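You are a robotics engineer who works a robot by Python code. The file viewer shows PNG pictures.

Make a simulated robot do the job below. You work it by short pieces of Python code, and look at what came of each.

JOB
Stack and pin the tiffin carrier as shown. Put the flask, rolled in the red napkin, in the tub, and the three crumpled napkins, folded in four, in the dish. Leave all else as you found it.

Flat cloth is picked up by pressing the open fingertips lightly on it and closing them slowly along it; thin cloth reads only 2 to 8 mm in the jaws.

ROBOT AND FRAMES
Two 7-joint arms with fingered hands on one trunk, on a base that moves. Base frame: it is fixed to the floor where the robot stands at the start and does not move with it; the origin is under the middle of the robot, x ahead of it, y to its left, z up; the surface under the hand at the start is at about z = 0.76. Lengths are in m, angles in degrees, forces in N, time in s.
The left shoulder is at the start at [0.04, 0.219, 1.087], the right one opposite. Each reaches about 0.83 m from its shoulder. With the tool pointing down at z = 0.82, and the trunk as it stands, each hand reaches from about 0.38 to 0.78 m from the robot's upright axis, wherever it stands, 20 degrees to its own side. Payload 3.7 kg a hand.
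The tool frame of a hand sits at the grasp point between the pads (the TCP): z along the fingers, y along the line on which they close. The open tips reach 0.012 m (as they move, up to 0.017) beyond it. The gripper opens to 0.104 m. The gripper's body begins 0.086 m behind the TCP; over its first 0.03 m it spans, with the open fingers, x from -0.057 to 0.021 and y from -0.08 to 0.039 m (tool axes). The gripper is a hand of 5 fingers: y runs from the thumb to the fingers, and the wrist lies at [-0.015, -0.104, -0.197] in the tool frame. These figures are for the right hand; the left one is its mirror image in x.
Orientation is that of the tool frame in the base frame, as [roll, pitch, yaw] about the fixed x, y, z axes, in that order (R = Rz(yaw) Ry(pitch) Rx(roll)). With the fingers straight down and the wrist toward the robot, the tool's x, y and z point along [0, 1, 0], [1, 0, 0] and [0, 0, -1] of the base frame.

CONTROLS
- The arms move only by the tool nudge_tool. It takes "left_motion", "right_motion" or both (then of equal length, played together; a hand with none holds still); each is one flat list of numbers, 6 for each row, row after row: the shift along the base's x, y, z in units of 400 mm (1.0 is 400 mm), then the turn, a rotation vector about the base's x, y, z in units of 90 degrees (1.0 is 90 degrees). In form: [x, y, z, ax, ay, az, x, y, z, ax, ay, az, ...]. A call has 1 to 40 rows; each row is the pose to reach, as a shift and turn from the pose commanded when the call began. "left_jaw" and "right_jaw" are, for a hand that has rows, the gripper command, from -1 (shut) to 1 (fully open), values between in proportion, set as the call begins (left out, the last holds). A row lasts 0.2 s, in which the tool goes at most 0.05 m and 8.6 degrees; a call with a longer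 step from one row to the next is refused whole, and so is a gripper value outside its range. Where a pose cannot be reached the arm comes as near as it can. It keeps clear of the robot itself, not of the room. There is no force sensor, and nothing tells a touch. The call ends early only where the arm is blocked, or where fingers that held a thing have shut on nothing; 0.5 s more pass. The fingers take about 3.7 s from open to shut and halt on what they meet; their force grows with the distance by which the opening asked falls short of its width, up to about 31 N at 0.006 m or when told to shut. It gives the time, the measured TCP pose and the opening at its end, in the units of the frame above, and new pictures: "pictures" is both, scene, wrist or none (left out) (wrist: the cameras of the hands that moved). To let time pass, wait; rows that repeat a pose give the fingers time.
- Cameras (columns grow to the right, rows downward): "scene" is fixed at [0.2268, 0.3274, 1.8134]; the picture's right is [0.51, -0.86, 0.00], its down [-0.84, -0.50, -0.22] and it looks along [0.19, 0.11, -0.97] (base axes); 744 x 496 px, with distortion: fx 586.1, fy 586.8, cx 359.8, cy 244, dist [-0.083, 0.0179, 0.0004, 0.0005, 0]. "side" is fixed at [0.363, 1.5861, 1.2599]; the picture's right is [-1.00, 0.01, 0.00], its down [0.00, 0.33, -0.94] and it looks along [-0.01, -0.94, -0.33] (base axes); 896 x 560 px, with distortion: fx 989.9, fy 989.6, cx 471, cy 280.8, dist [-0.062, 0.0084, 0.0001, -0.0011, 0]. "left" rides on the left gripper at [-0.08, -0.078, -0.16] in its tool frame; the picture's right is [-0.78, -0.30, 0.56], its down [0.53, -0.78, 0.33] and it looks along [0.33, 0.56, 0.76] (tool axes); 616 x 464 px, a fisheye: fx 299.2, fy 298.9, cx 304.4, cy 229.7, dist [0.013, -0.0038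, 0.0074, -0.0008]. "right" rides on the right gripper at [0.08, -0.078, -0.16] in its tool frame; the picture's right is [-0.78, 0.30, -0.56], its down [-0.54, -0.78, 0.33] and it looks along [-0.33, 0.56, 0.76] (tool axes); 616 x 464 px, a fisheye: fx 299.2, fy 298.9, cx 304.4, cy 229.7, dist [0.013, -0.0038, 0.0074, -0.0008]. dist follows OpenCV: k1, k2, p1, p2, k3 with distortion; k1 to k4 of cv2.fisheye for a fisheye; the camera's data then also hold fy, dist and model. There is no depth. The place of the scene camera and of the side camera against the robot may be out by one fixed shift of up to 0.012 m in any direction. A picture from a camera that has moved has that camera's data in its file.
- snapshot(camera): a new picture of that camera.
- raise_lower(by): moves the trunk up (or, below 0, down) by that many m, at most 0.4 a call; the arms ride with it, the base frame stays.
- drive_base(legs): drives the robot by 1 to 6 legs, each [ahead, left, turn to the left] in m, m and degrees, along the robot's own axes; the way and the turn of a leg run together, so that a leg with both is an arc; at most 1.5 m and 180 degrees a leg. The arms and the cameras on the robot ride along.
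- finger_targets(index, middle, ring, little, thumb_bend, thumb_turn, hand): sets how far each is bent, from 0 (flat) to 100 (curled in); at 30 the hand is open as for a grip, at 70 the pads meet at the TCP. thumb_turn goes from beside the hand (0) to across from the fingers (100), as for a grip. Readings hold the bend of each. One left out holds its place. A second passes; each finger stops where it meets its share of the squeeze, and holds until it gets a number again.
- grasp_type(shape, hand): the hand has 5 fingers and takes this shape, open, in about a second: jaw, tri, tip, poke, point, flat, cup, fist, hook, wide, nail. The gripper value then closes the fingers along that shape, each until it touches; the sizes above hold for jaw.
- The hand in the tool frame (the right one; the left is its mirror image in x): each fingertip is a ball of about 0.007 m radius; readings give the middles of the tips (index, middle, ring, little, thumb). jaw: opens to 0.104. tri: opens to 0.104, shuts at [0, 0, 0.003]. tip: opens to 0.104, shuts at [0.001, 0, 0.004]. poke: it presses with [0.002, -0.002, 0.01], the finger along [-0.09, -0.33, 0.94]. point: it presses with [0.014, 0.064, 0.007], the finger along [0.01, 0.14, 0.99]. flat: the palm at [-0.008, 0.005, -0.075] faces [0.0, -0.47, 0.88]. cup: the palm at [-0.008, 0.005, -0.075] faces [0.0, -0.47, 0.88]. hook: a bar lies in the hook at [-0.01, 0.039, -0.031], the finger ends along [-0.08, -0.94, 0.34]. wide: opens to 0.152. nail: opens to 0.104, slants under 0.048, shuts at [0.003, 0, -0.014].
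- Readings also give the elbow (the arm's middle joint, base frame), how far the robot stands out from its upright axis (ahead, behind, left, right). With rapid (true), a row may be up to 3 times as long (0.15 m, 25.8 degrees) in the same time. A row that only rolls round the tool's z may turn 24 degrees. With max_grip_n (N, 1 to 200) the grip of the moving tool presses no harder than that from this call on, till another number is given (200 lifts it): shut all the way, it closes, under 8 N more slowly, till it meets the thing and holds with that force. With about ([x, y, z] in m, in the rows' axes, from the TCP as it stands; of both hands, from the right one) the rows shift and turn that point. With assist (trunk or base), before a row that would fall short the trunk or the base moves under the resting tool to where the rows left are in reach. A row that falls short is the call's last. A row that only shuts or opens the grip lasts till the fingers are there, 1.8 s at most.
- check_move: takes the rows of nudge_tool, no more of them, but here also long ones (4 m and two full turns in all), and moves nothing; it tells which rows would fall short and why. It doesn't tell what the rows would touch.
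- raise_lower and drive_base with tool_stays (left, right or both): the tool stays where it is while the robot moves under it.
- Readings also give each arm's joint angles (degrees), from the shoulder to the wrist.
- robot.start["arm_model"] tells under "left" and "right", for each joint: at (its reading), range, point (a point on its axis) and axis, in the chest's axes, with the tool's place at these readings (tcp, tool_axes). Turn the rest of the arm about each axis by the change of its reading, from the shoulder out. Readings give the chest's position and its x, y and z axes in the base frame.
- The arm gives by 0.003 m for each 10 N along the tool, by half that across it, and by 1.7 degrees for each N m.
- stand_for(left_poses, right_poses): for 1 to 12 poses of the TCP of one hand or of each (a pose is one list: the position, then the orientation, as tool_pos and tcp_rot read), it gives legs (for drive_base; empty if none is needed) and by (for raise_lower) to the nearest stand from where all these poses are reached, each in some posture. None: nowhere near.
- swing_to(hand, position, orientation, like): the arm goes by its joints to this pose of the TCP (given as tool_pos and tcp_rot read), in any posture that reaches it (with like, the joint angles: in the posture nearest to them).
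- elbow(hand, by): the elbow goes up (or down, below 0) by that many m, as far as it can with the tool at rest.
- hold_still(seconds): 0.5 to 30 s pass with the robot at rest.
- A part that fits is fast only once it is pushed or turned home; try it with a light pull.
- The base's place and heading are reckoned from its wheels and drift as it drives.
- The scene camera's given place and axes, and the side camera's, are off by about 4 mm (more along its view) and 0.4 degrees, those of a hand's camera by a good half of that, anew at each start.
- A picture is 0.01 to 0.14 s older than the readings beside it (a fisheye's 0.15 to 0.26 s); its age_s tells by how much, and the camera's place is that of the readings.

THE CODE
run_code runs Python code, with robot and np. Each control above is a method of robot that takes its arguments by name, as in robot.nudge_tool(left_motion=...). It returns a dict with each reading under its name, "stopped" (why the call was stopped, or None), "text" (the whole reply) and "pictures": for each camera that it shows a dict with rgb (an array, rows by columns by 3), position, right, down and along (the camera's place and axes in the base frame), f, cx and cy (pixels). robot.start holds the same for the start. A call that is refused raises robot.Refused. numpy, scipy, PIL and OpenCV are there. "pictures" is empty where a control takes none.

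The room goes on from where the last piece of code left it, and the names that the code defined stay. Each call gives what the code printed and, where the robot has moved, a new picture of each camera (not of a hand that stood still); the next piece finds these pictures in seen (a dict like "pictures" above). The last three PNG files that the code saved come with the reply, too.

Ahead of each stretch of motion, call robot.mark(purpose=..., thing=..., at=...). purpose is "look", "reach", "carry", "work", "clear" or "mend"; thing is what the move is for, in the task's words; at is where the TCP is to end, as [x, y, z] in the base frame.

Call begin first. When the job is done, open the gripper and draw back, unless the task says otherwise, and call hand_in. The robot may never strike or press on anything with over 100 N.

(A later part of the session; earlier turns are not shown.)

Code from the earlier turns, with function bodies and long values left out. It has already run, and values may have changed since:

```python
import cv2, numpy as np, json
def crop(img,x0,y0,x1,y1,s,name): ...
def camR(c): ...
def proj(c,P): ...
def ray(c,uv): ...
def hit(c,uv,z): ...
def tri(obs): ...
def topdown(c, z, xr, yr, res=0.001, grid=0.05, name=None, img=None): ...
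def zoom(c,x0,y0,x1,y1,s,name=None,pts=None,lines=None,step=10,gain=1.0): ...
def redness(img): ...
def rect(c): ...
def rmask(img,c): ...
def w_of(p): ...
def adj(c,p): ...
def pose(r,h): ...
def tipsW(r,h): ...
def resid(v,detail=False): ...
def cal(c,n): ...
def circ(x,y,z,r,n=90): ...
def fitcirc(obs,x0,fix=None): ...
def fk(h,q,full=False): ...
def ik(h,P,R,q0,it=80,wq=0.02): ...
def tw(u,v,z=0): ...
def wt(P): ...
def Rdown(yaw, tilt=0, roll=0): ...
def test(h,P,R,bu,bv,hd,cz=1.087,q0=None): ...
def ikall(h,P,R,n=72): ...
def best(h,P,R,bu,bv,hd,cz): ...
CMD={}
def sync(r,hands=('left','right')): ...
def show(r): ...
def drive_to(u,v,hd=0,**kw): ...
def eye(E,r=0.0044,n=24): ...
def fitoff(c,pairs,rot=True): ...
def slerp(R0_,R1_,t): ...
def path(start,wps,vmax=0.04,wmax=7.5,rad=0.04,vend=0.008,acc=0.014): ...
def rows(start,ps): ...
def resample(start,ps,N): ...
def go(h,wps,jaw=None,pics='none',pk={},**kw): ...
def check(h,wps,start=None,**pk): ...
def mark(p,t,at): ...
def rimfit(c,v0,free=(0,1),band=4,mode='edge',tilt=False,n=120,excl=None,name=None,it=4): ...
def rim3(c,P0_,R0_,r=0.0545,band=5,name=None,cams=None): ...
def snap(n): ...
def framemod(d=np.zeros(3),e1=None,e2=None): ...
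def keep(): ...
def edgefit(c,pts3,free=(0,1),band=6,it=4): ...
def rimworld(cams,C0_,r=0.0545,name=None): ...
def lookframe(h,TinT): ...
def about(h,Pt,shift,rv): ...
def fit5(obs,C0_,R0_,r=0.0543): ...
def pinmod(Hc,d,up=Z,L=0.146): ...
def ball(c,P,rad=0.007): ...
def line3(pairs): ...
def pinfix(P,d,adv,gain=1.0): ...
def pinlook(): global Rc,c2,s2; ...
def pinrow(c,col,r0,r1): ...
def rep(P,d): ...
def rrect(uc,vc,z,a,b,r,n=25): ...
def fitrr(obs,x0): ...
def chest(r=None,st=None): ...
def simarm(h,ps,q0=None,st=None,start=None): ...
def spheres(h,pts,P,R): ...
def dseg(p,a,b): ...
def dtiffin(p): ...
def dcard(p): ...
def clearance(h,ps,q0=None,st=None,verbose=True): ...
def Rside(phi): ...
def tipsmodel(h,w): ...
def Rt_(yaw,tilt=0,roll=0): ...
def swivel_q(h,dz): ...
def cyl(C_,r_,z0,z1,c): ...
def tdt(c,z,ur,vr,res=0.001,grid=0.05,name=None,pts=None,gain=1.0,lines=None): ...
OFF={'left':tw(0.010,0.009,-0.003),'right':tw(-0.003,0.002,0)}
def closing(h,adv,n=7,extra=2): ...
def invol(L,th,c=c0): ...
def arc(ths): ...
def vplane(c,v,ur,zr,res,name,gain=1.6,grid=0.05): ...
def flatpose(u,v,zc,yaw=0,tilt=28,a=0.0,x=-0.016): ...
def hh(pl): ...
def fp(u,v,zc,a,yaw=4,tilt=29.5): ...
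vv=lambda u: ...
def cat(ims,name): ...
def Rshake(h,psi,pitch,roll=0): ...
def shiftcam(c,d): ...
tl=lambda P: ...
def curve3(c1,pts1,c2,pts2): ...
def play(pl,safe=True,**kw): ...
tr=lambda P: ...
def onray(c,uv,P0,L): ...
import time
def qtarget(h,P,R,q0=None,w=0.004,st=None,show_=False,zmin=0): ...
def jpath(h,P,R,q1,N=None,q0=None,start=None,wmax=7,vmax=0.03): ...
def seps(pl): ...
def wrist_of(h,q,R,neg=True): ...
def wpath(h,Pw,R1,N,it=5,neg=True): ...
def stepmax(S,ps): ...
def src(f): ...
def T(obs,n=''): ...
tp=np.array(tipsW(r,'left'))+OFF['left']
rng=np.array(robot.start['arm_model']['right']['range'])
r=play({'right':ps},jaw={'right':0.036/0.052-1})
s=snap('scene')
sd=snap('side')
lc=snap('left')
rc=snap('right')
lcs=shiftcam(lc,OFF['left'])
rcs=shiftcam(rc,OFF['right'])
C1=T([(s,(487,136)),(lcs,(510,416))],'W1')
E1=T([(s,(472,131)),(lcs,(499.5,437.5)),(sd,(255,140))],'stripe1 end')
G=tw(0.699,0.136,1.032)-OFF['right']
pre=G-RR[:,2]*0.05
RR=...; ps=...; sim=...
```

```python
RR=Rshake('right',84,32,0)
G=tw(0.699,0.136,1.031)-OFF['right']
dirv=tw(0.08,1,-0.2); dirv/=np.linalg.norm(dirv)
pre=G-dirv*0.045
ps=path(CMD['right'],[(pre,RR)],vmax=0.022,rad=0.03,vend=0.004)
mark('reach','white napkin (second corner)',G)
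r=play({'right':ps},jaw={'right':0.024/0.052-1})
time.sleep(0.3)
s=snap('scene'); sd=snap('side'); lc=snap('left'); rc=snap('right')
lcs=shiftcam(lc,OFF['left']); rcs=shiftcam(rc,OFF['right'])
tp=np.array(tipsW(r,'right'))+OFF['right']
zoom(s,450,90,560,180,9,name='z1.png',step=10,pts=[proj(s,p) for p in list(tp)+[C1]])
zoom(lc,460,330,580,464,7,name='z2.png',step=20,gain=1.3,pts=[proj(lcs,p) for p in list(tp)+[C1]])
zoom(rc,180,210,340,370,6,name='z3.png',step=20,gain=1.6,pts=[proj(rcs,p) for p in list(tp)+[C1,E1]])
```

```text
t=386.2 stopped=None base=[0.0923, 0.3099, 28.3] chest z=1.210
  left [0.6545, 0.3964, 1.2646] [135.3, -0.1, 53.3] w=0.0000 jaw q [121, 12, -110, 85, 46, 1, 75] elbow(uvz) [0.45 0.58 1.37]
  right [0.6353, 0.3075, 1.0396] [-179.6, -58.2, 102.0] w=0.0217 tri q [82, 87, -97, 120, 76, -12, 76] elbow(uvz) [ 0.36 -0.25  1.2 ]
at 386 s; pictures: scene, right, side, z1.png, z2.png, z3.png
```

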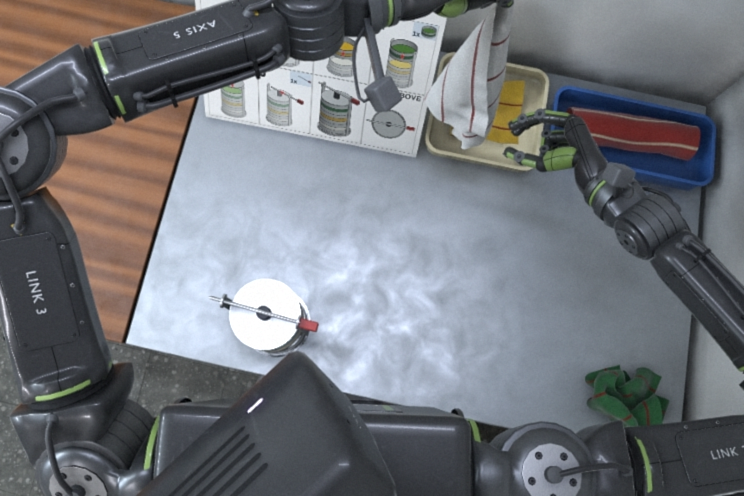

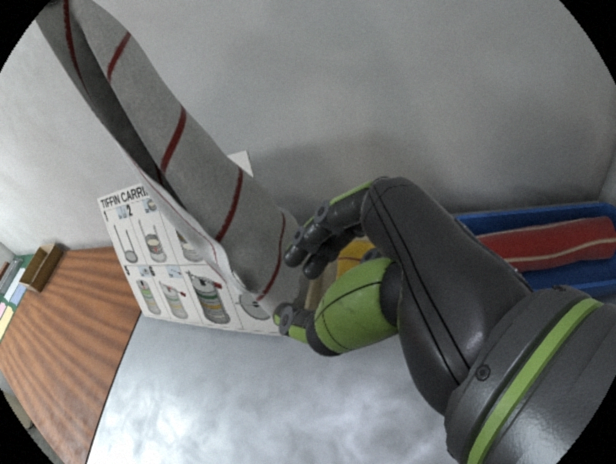

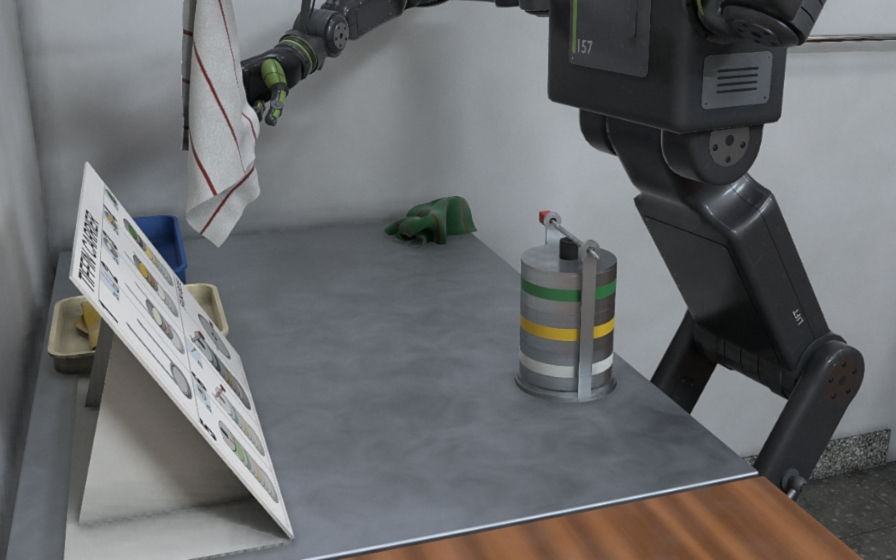

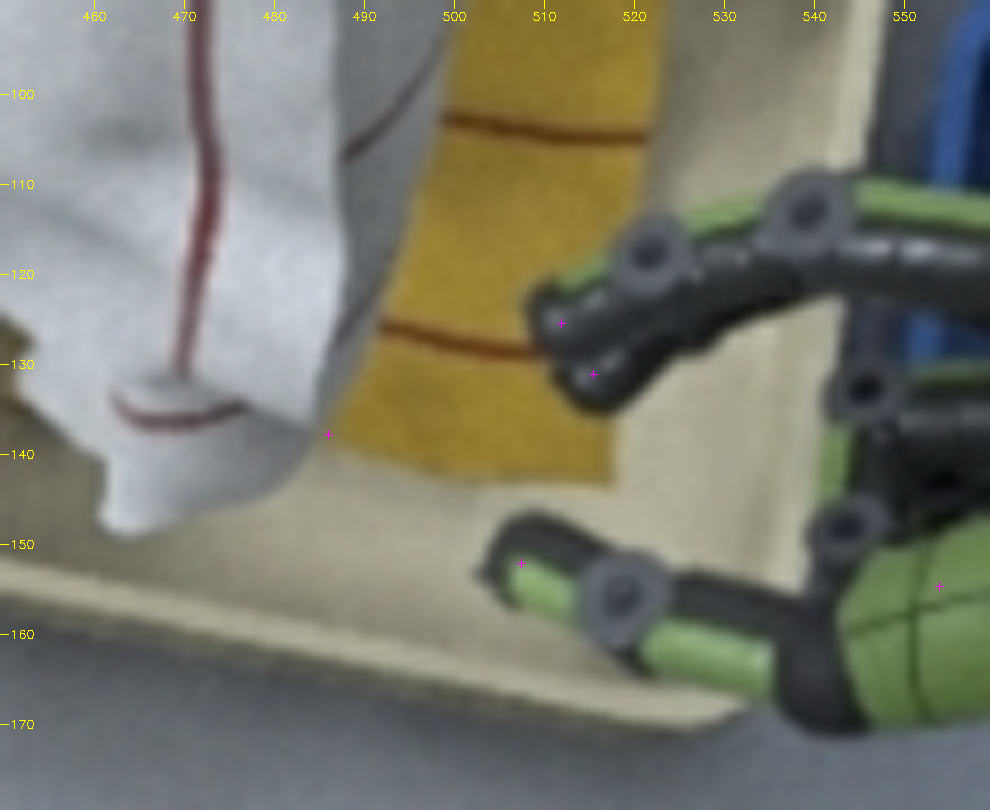

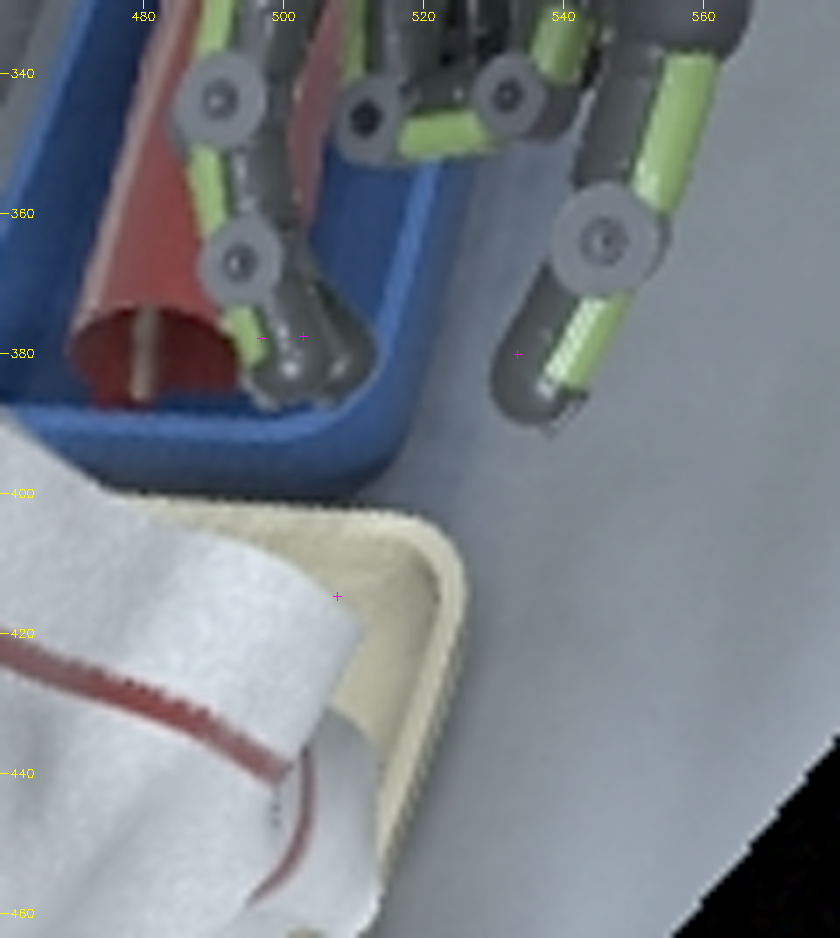

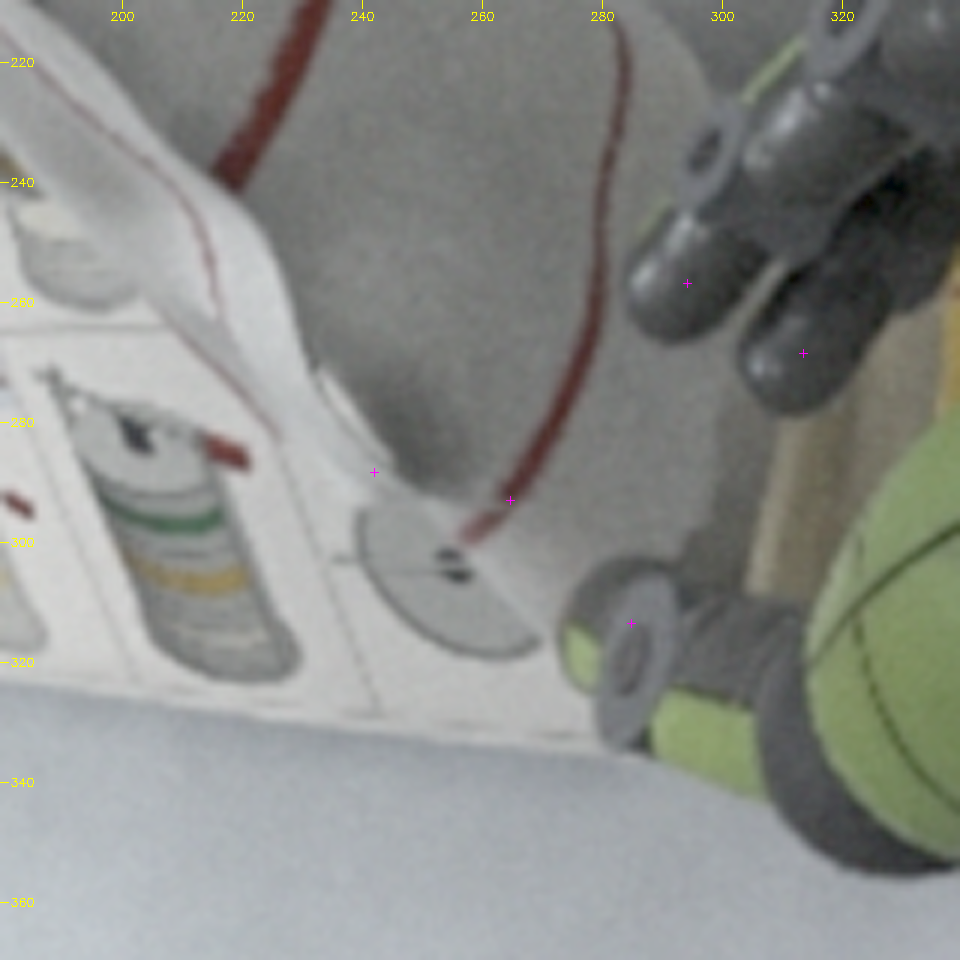

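```python
P,R=pose(r,'right'); P=P+OFF['right']
C1=T([(s,(484.7,137)),(lcs,(508.5,415.5))],'W1 s+l'); print(proj(rcs,C1))
C1b=T([(s,(484.7,137)),(lcs,(508.5,415.5)),(rcs,(247,290))],'W1 all')
C1c=T([(s,(484.7,137)),(sd,(256,135))],'W1 s+sd'); print(proj(rcs,C1c))
E1=T([(s,(469.7,131.5)),(lcs,(496.5,437.5)),(sd,(254.5,140.5))],'stripe1 end'); print(proj(rcs,E1))
print('tips',[wt(p).round(4).tolist() for p in tp])
print('inner stripe5')
for P_,d in curve3(rcs,[(257,300),(265,292),(273,279),(279,264),(280,245),(283,225)],s,[(462,133),(465,136.3),(470,136.5),(476.5,134.7),(481,128),(484,117),(487.5,107.5),(493,102),(499,93)]): print(wt(P_).round(4),round(d,1),proj(sd,P_).round(0),proj(lcs,P_).round(0))
T([(rcs,(257,300)),(lcs,(500.5,438)),(s,(472,136.3))],'apex5')
zoom(rc,190,220,300,330,9,name='z3.png',step=10,gain=0.6)
zoom(sd,225,85,295,200,8,name='z2.png',step=10,gain=1.0,pts=[proj(sd,p) for p in list(tp)+[C1,E1]])
```

```text
W1 s+l [0.6972 0.1295 1.0266] [[-0.2, 0.4], [-0.5, -0.3]]
[257.1717 292.2942]
W1 all [0.694  0.1321 1.0348] [[-1.1, -0.2], [0.1, -1.4], [0.6, 0.6]]
W1 s+sd [0.7002 0.1287 1.0229] [[0.1, -0.3], [0.4, 0.2]]
[261.4494 291.2271]
stripe1 end [0.7047 0.1518 1.0203] [[-0.1, 0.0], [-0.9, -0.6], [0.8, 0.3]]
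[240.5237 287.2839]
tips [[0.7158, 0.0959, 1.0439], [0.7152, 0.0867, 1.0297], [0.6826, 0.0309, 1.0468], [0.6801, 0.02, 1.0418], [0.6762, 0.0952, 1.0382]]
inner stripe5
[0.7088 0.1543 0.9903] 0.6 [254. 165.] [498. 449.]
[0.71   0.139  1.0036] 0.1 [251. 152.] [499. 431.]
[0.7217 0.1338 1.0053] 0.2 [241. 151.] [490. 425.]
[0.7371 0.1325 1.0049] 0.2 [228. 152.] [478. 423.]
[0.7508 0.131  1.014 ] 0.1 [216. 145.] [465. 417.]
[0.7603 0.1237 1.0288] 0.1 [207. 133.] [456. 404.]
apex5 [0.7049 0.1456 1.0026] [[0.4, -2.3], [0.8, -0.1], [-0.5, 0.8]]
at 386 s; pictures: z3.png, z2.png
```

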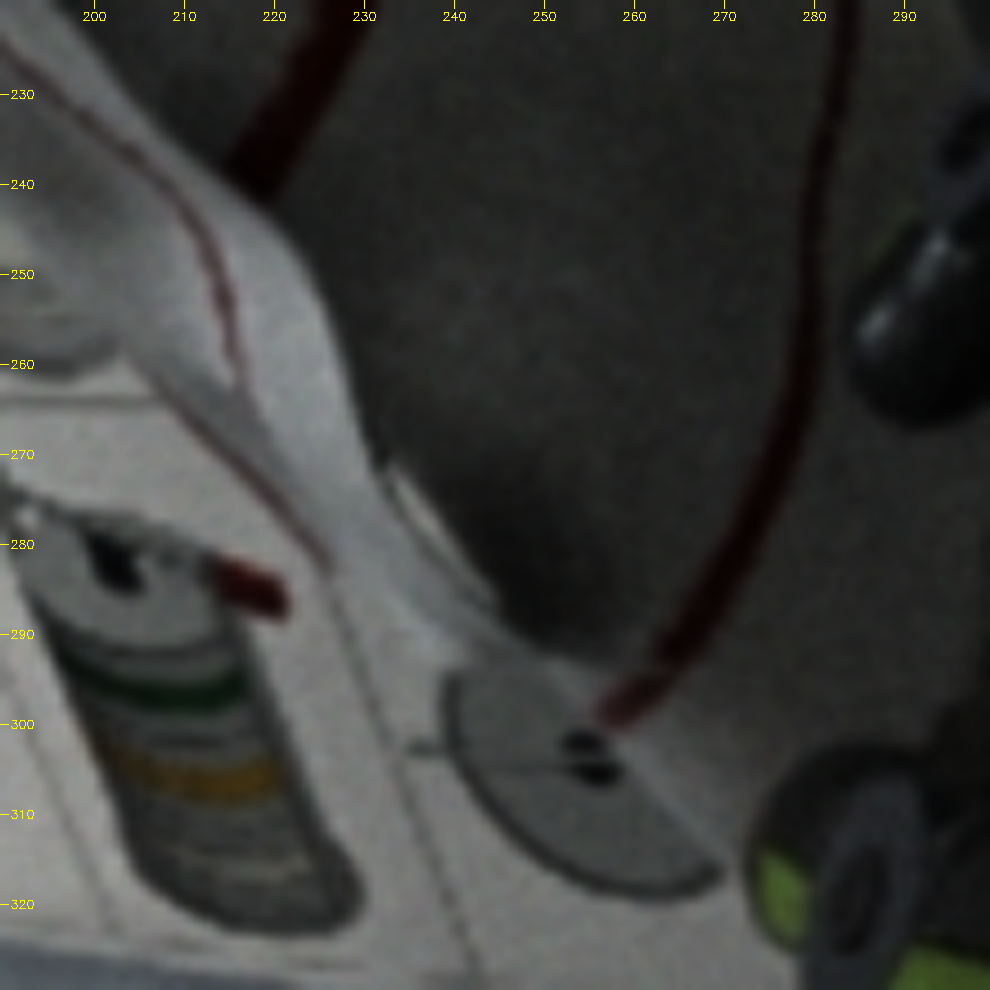

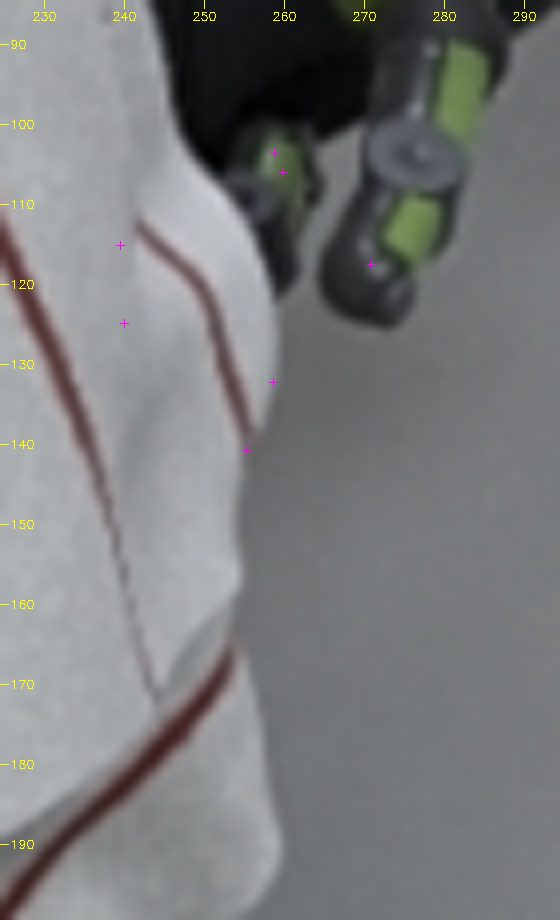

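```python
P,R=CMD['right']
G1=P+tw(-0.0033,0.0356,-0.006)
r=go('right',[(G1,R)],pk=dict(vmax=0.014,vend=0.004),quiet=True)
time.sleep(0.3)
s=snap('scene'); sd=snap('side'); lc=snap('left'); rc=snap('right')
lcs=shiftcam(lc,OFF['left']); rcs=shiftcam(rc,OFF['right'])
tp=np.array(tipsW(r,'right'))+OFF['right']; print('tips',[wt(p).round(4).tolist() for p in tp])
zoom(s,450,100,530,170,12,name='z1.png',step=10,pts=[proj(s,p) for p in list(tp)+[C1]])
zoom(lc,470,380,560,464,10,name='z2.png',step=10,gain=1.1,pts=[proj(lcs,p) for p in list(tp)+[C1]])
zoom(rc,220,220,340,340,8,name='z3.png',step=20,gain=1.2,pts=[proj(rcs,p) for p in list(tp)+[C1,E1]])
```

```text
tips [[0.7125, 0.1322, 1.0377], [0.7119, 0.123, 1.0235], [0.6793, 0.0673, 1.0406], [0.6768, 0.0563, 1.0356], [0.6729, 0.1315, 1.032]]
at 388 s; pictures: scene, right, side, z1.png, z2.png, z3.png
```

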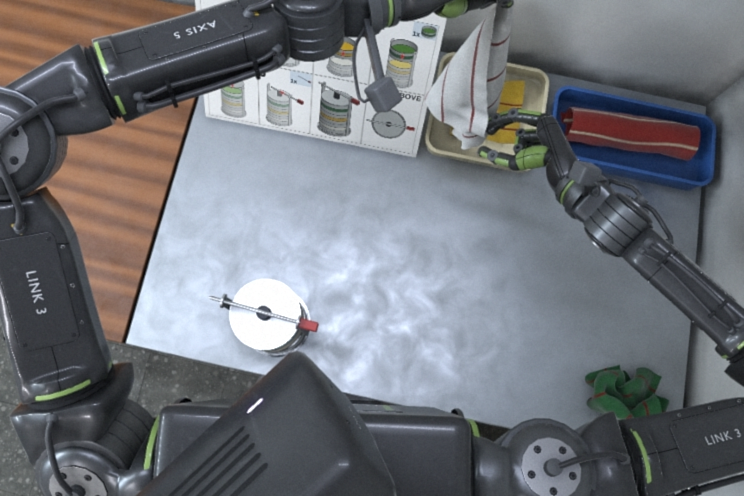

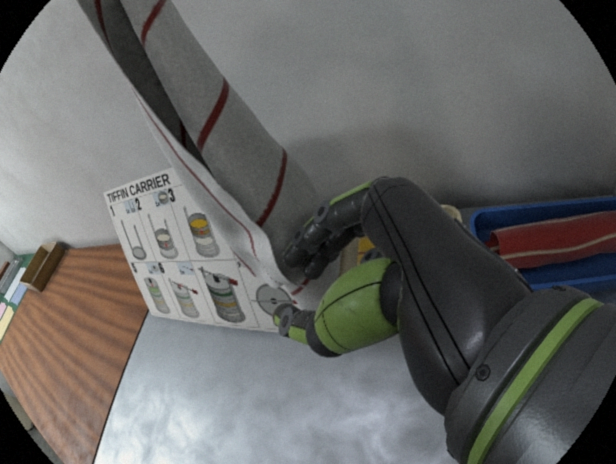

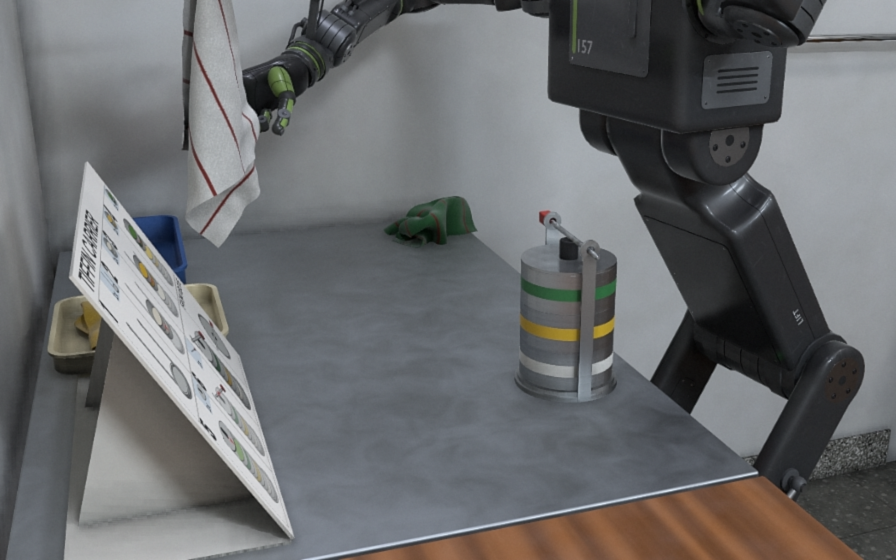

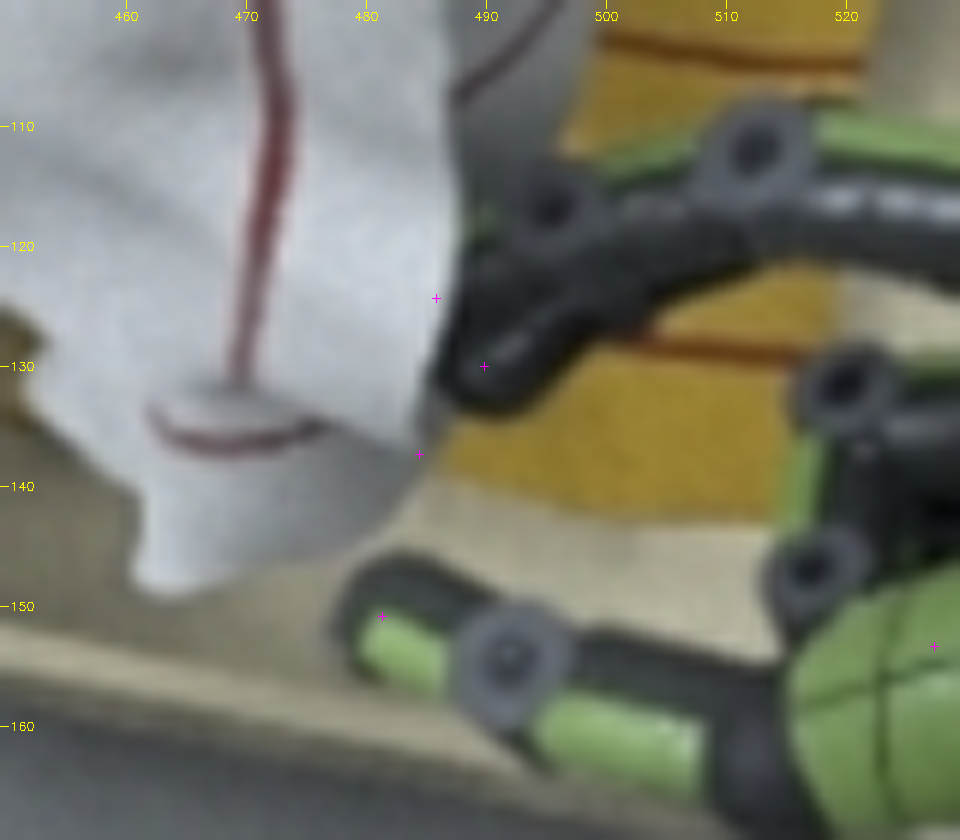

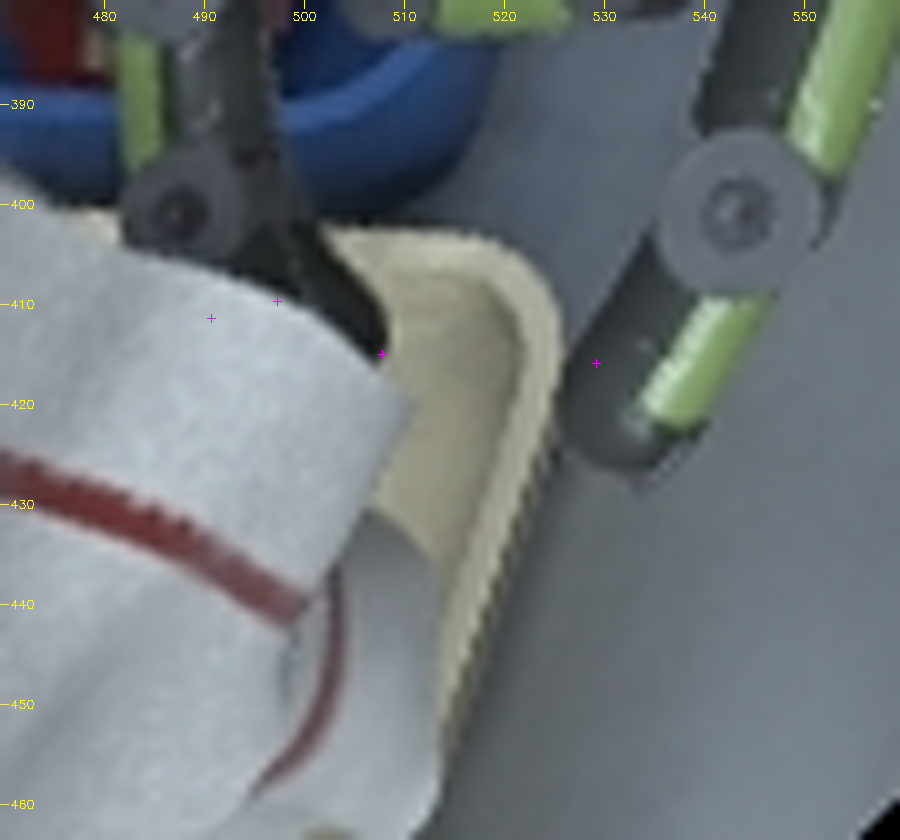

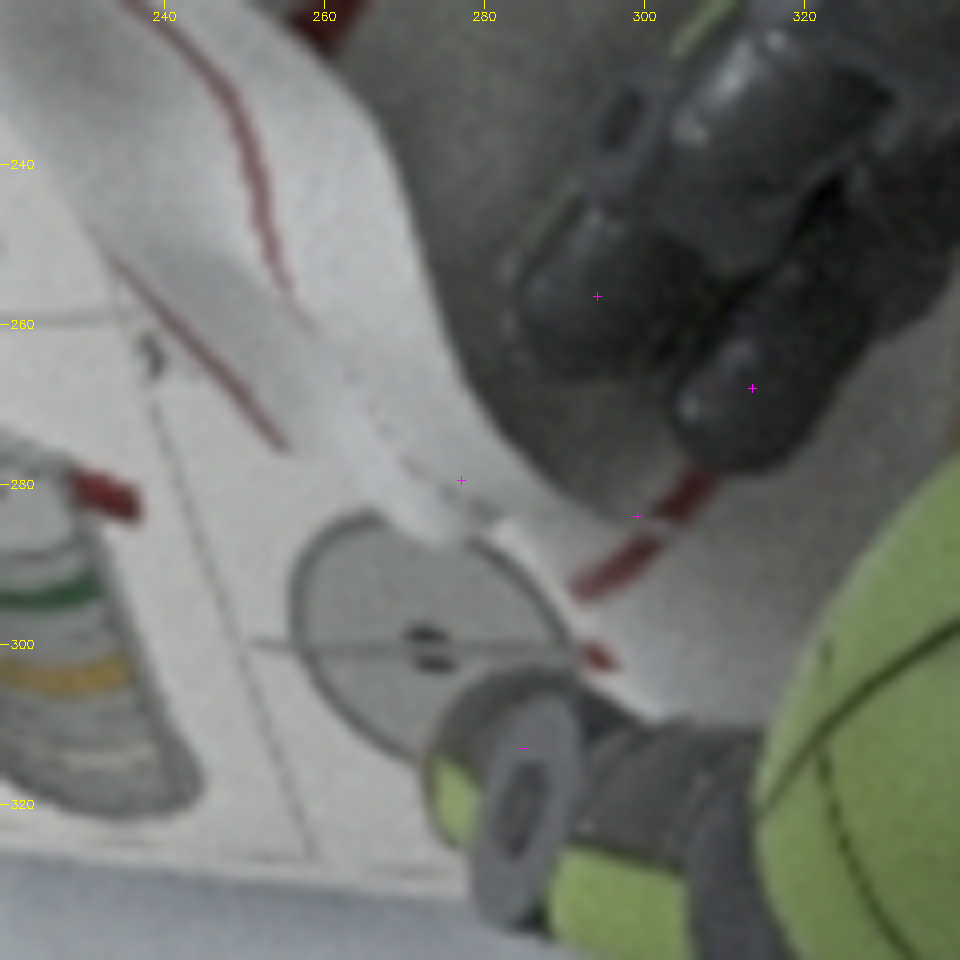

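```python
P,R=CMD['right']
G2=P+tw(-0.0015,0.008,0.0)
r=play({'right':[(P+(G2-P)*0.6,R),(G2,R)]},quiet=True)
G3=G2+tw(0.0,0.0035,0.0)
r=play({'right':[(G2+(G3-G2)*0.6,R),(G3,R),(G3,R),(G3,R),(G3,R)]},jaw={'right':-1},max_grip_n=20)
time.sleep(0.4)
s=snap('scene'); sd=snap('side'); lc=snap('left'); rc=snap('right')
zoom(s,440,100,520,170,12,name='z1.png',step=10)
zoom(lc,470,380,560,464,10,name='z2.png',step=10,gain=1.1)
zoom(rc,220,220,340,340,8,name='z3.png',step=20,gain=1.2)
```

```text
t=390.0 stopped=None base=[0.0923, 0.3099, 28.3] chest z=1.210
  left [0.6545, 0.3964, 1.2641] [135.3, -0.1, 53.3] w=0.0000 jaw q [121, 12, -110, 85, 46, 1, 75] elbow(uvz) [0.45 0.58 1.37]
  right [0.6157, 0.3507, 1.0332] [-179.8, -58.2, 102.1] w=0.0000 tri q [73, 81, -90, 124, 41, -17, 111] elbow(uvz) [ 0.39 -0.24  1.19]
at 391 s; pictures: scene, right, side, z1.png, z2.png, z3.png
```

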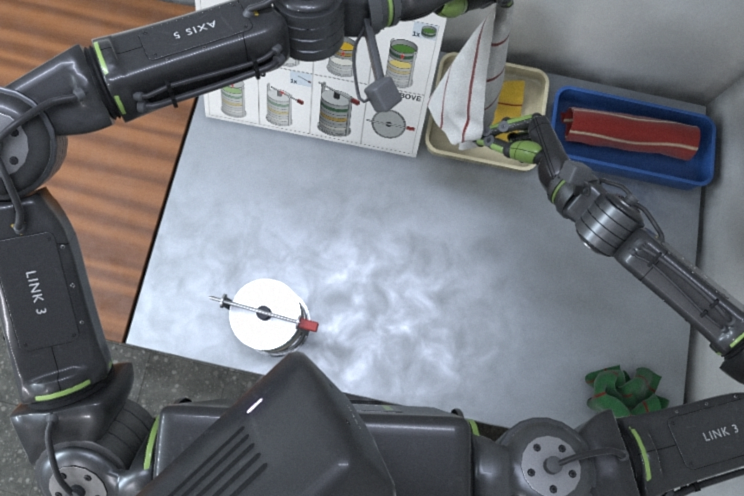

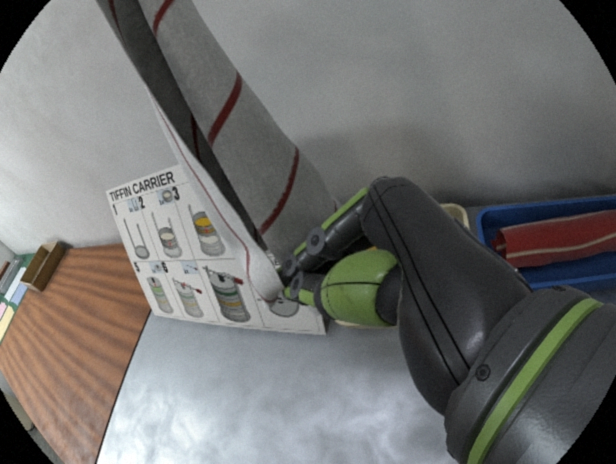

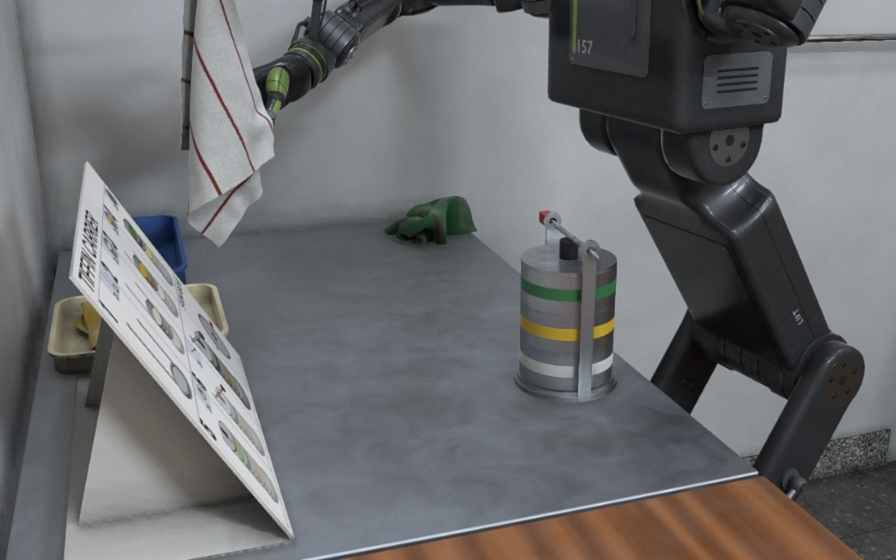

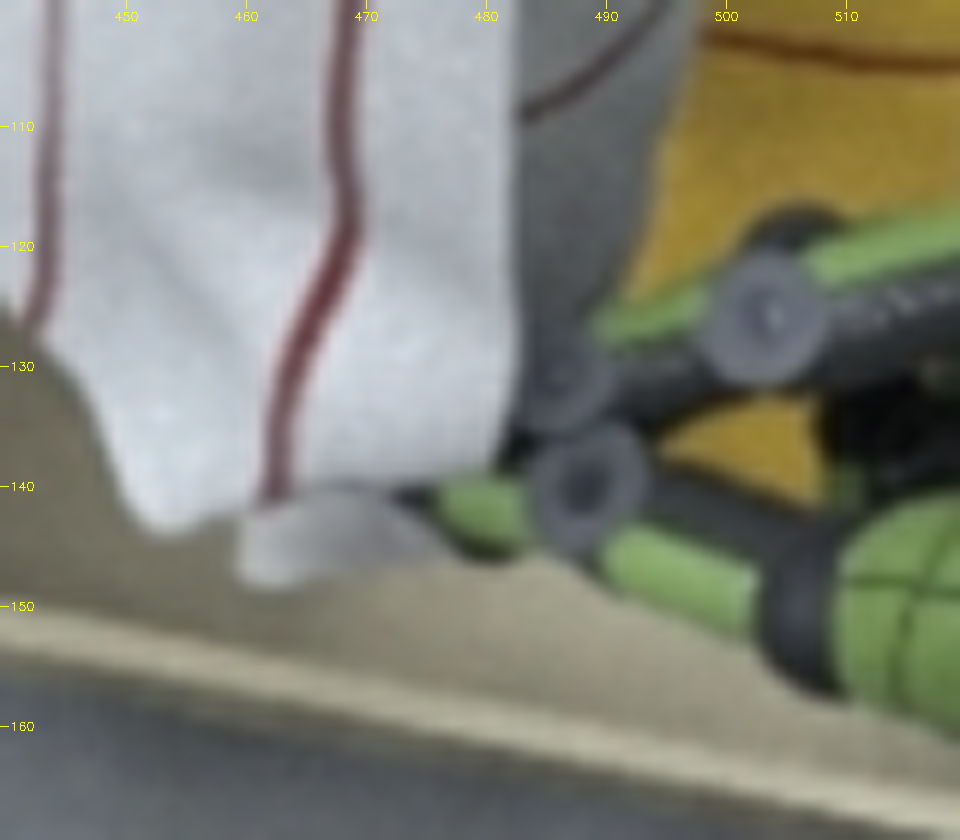

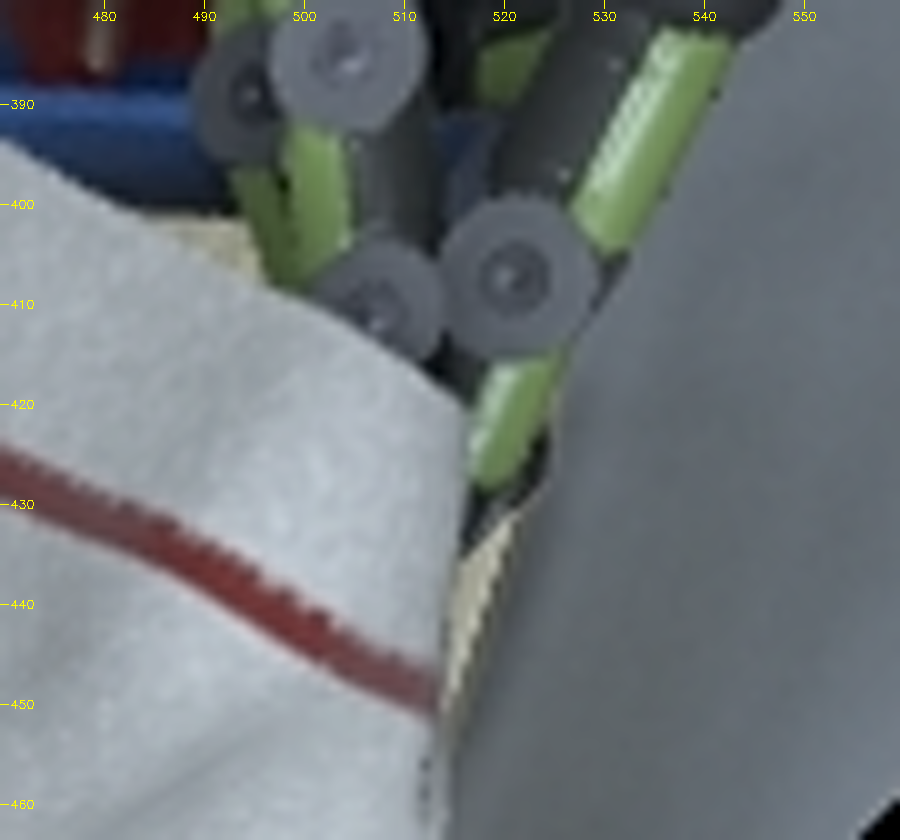

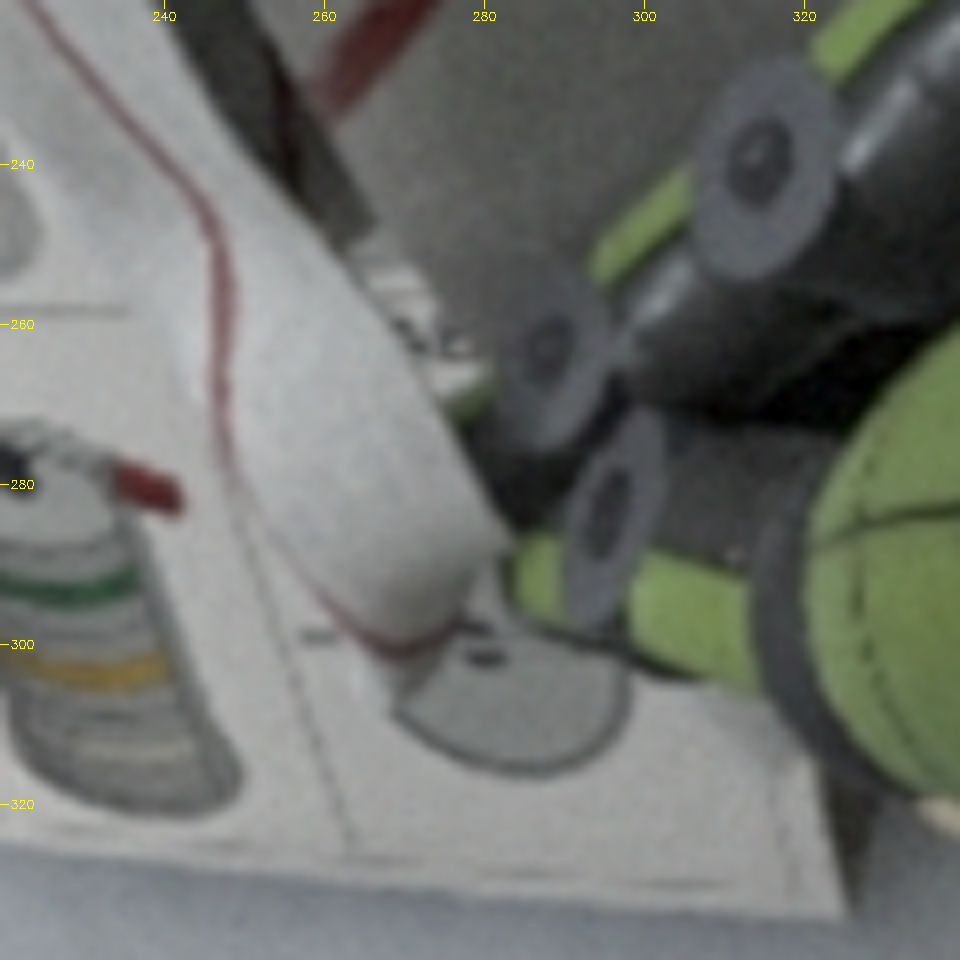

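```python
RLs=Rt_(-58,32); RRs=Rt_(24,15)
plS={'left':path(CMD['left'],[(tw(0.72,0.175,1.17),slerp(CMD['left'][1],RLs,0.5)),(tw(0.69,0.16,1.075),RLs)],vmax=0.022,vend=0.004),
    'right':path(CMD['right'],[(tw(0.69,0.03,1.03),slerp(CMD['right'][1],RRs,0.45)),(tw(0.69,-0.072,1.075),RRs)],vmax=0.022,vend=0.004)}
N=max(len(p) for p in plS.values()); plS={h:resample(CMD[h],p,N) for h,p in plS.items()}
print(N,seps(plS),hh(plS))
for h in plS:
    res,sim=clearance(h,plS[h]); Q=np.array([x[0] for x in sim]); print(np.abs(np.diff(Q,axis=0)).max(0).round(0))
k=5
mark('work','white napkin (spread it by two corners)',plS['right'][-1][0])
r=play({h:p[:k] for h,p in plS.items()})
time.sleep(0.4)
s=snap('scene'); sd=snap('side'); lc=snap('left'); rc=snap('right')
zoom(s,420,40,580,180,6,name='z1.png',step=10)
zoom(rc,200,200,360,360,6,name='z3.png',step=20,gain=1.2)
```

```text
11 [0.225 0.214 0.206 0.202 0.199 0.198 0.199 0.203 0.213 0.226 0.234] (0.137, 'tips', 'tips', 5)
left clear {'tiffin': (0.103, 'knuckle', 10), 'wall': (0.506, 'knuckle', 10), 'card': (0.203, 'knuckle', 10), 'table': (0.356, 'palm', 10)} ikerr 0.000 end q [101, 14, -107, 97, 35, -12, 68] elbow [0.48 0.59 1.26]
[2. 1. 0. 2. 1. 1. 1.]
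right clear {'tiffin': (0.051, 'knuckle', 0), 'wall': (0.015, 'elbow', 10), 'card': (0.224, 'knuckle', 0), 'table': (0.262, 'knuckle', 0)} ikerr 0.000 end q [92, 99, -86, 118, 87, -44, 7] elbow [ 0.29 -0.27  1.21]
[ 4.  3.  3.  1. 12.  4. 16.]
t=393.7 stopped=None base=[0.0922, 0.3099, 28.3] chest z=1.210
  left [0.6306, 0.3913, 1.174] [141.3, -0.2, 52.0] w=0.0000 jaw q [112, 15, -108, 92, 42, -6, 70] elbow(uvz) [0.47 0.6  1.32]
  right [0.6449, 0.2525, 1.0324] [167.9, -34.2, 120.1] w=0.0000 tri q [84, 92, -93, 120, 85, -25, 43] elbow(uvz) [ 0.33 -0.26  1.21]
at 395 s; pictures: scene, right, left, side, z1.png, z3.png
```

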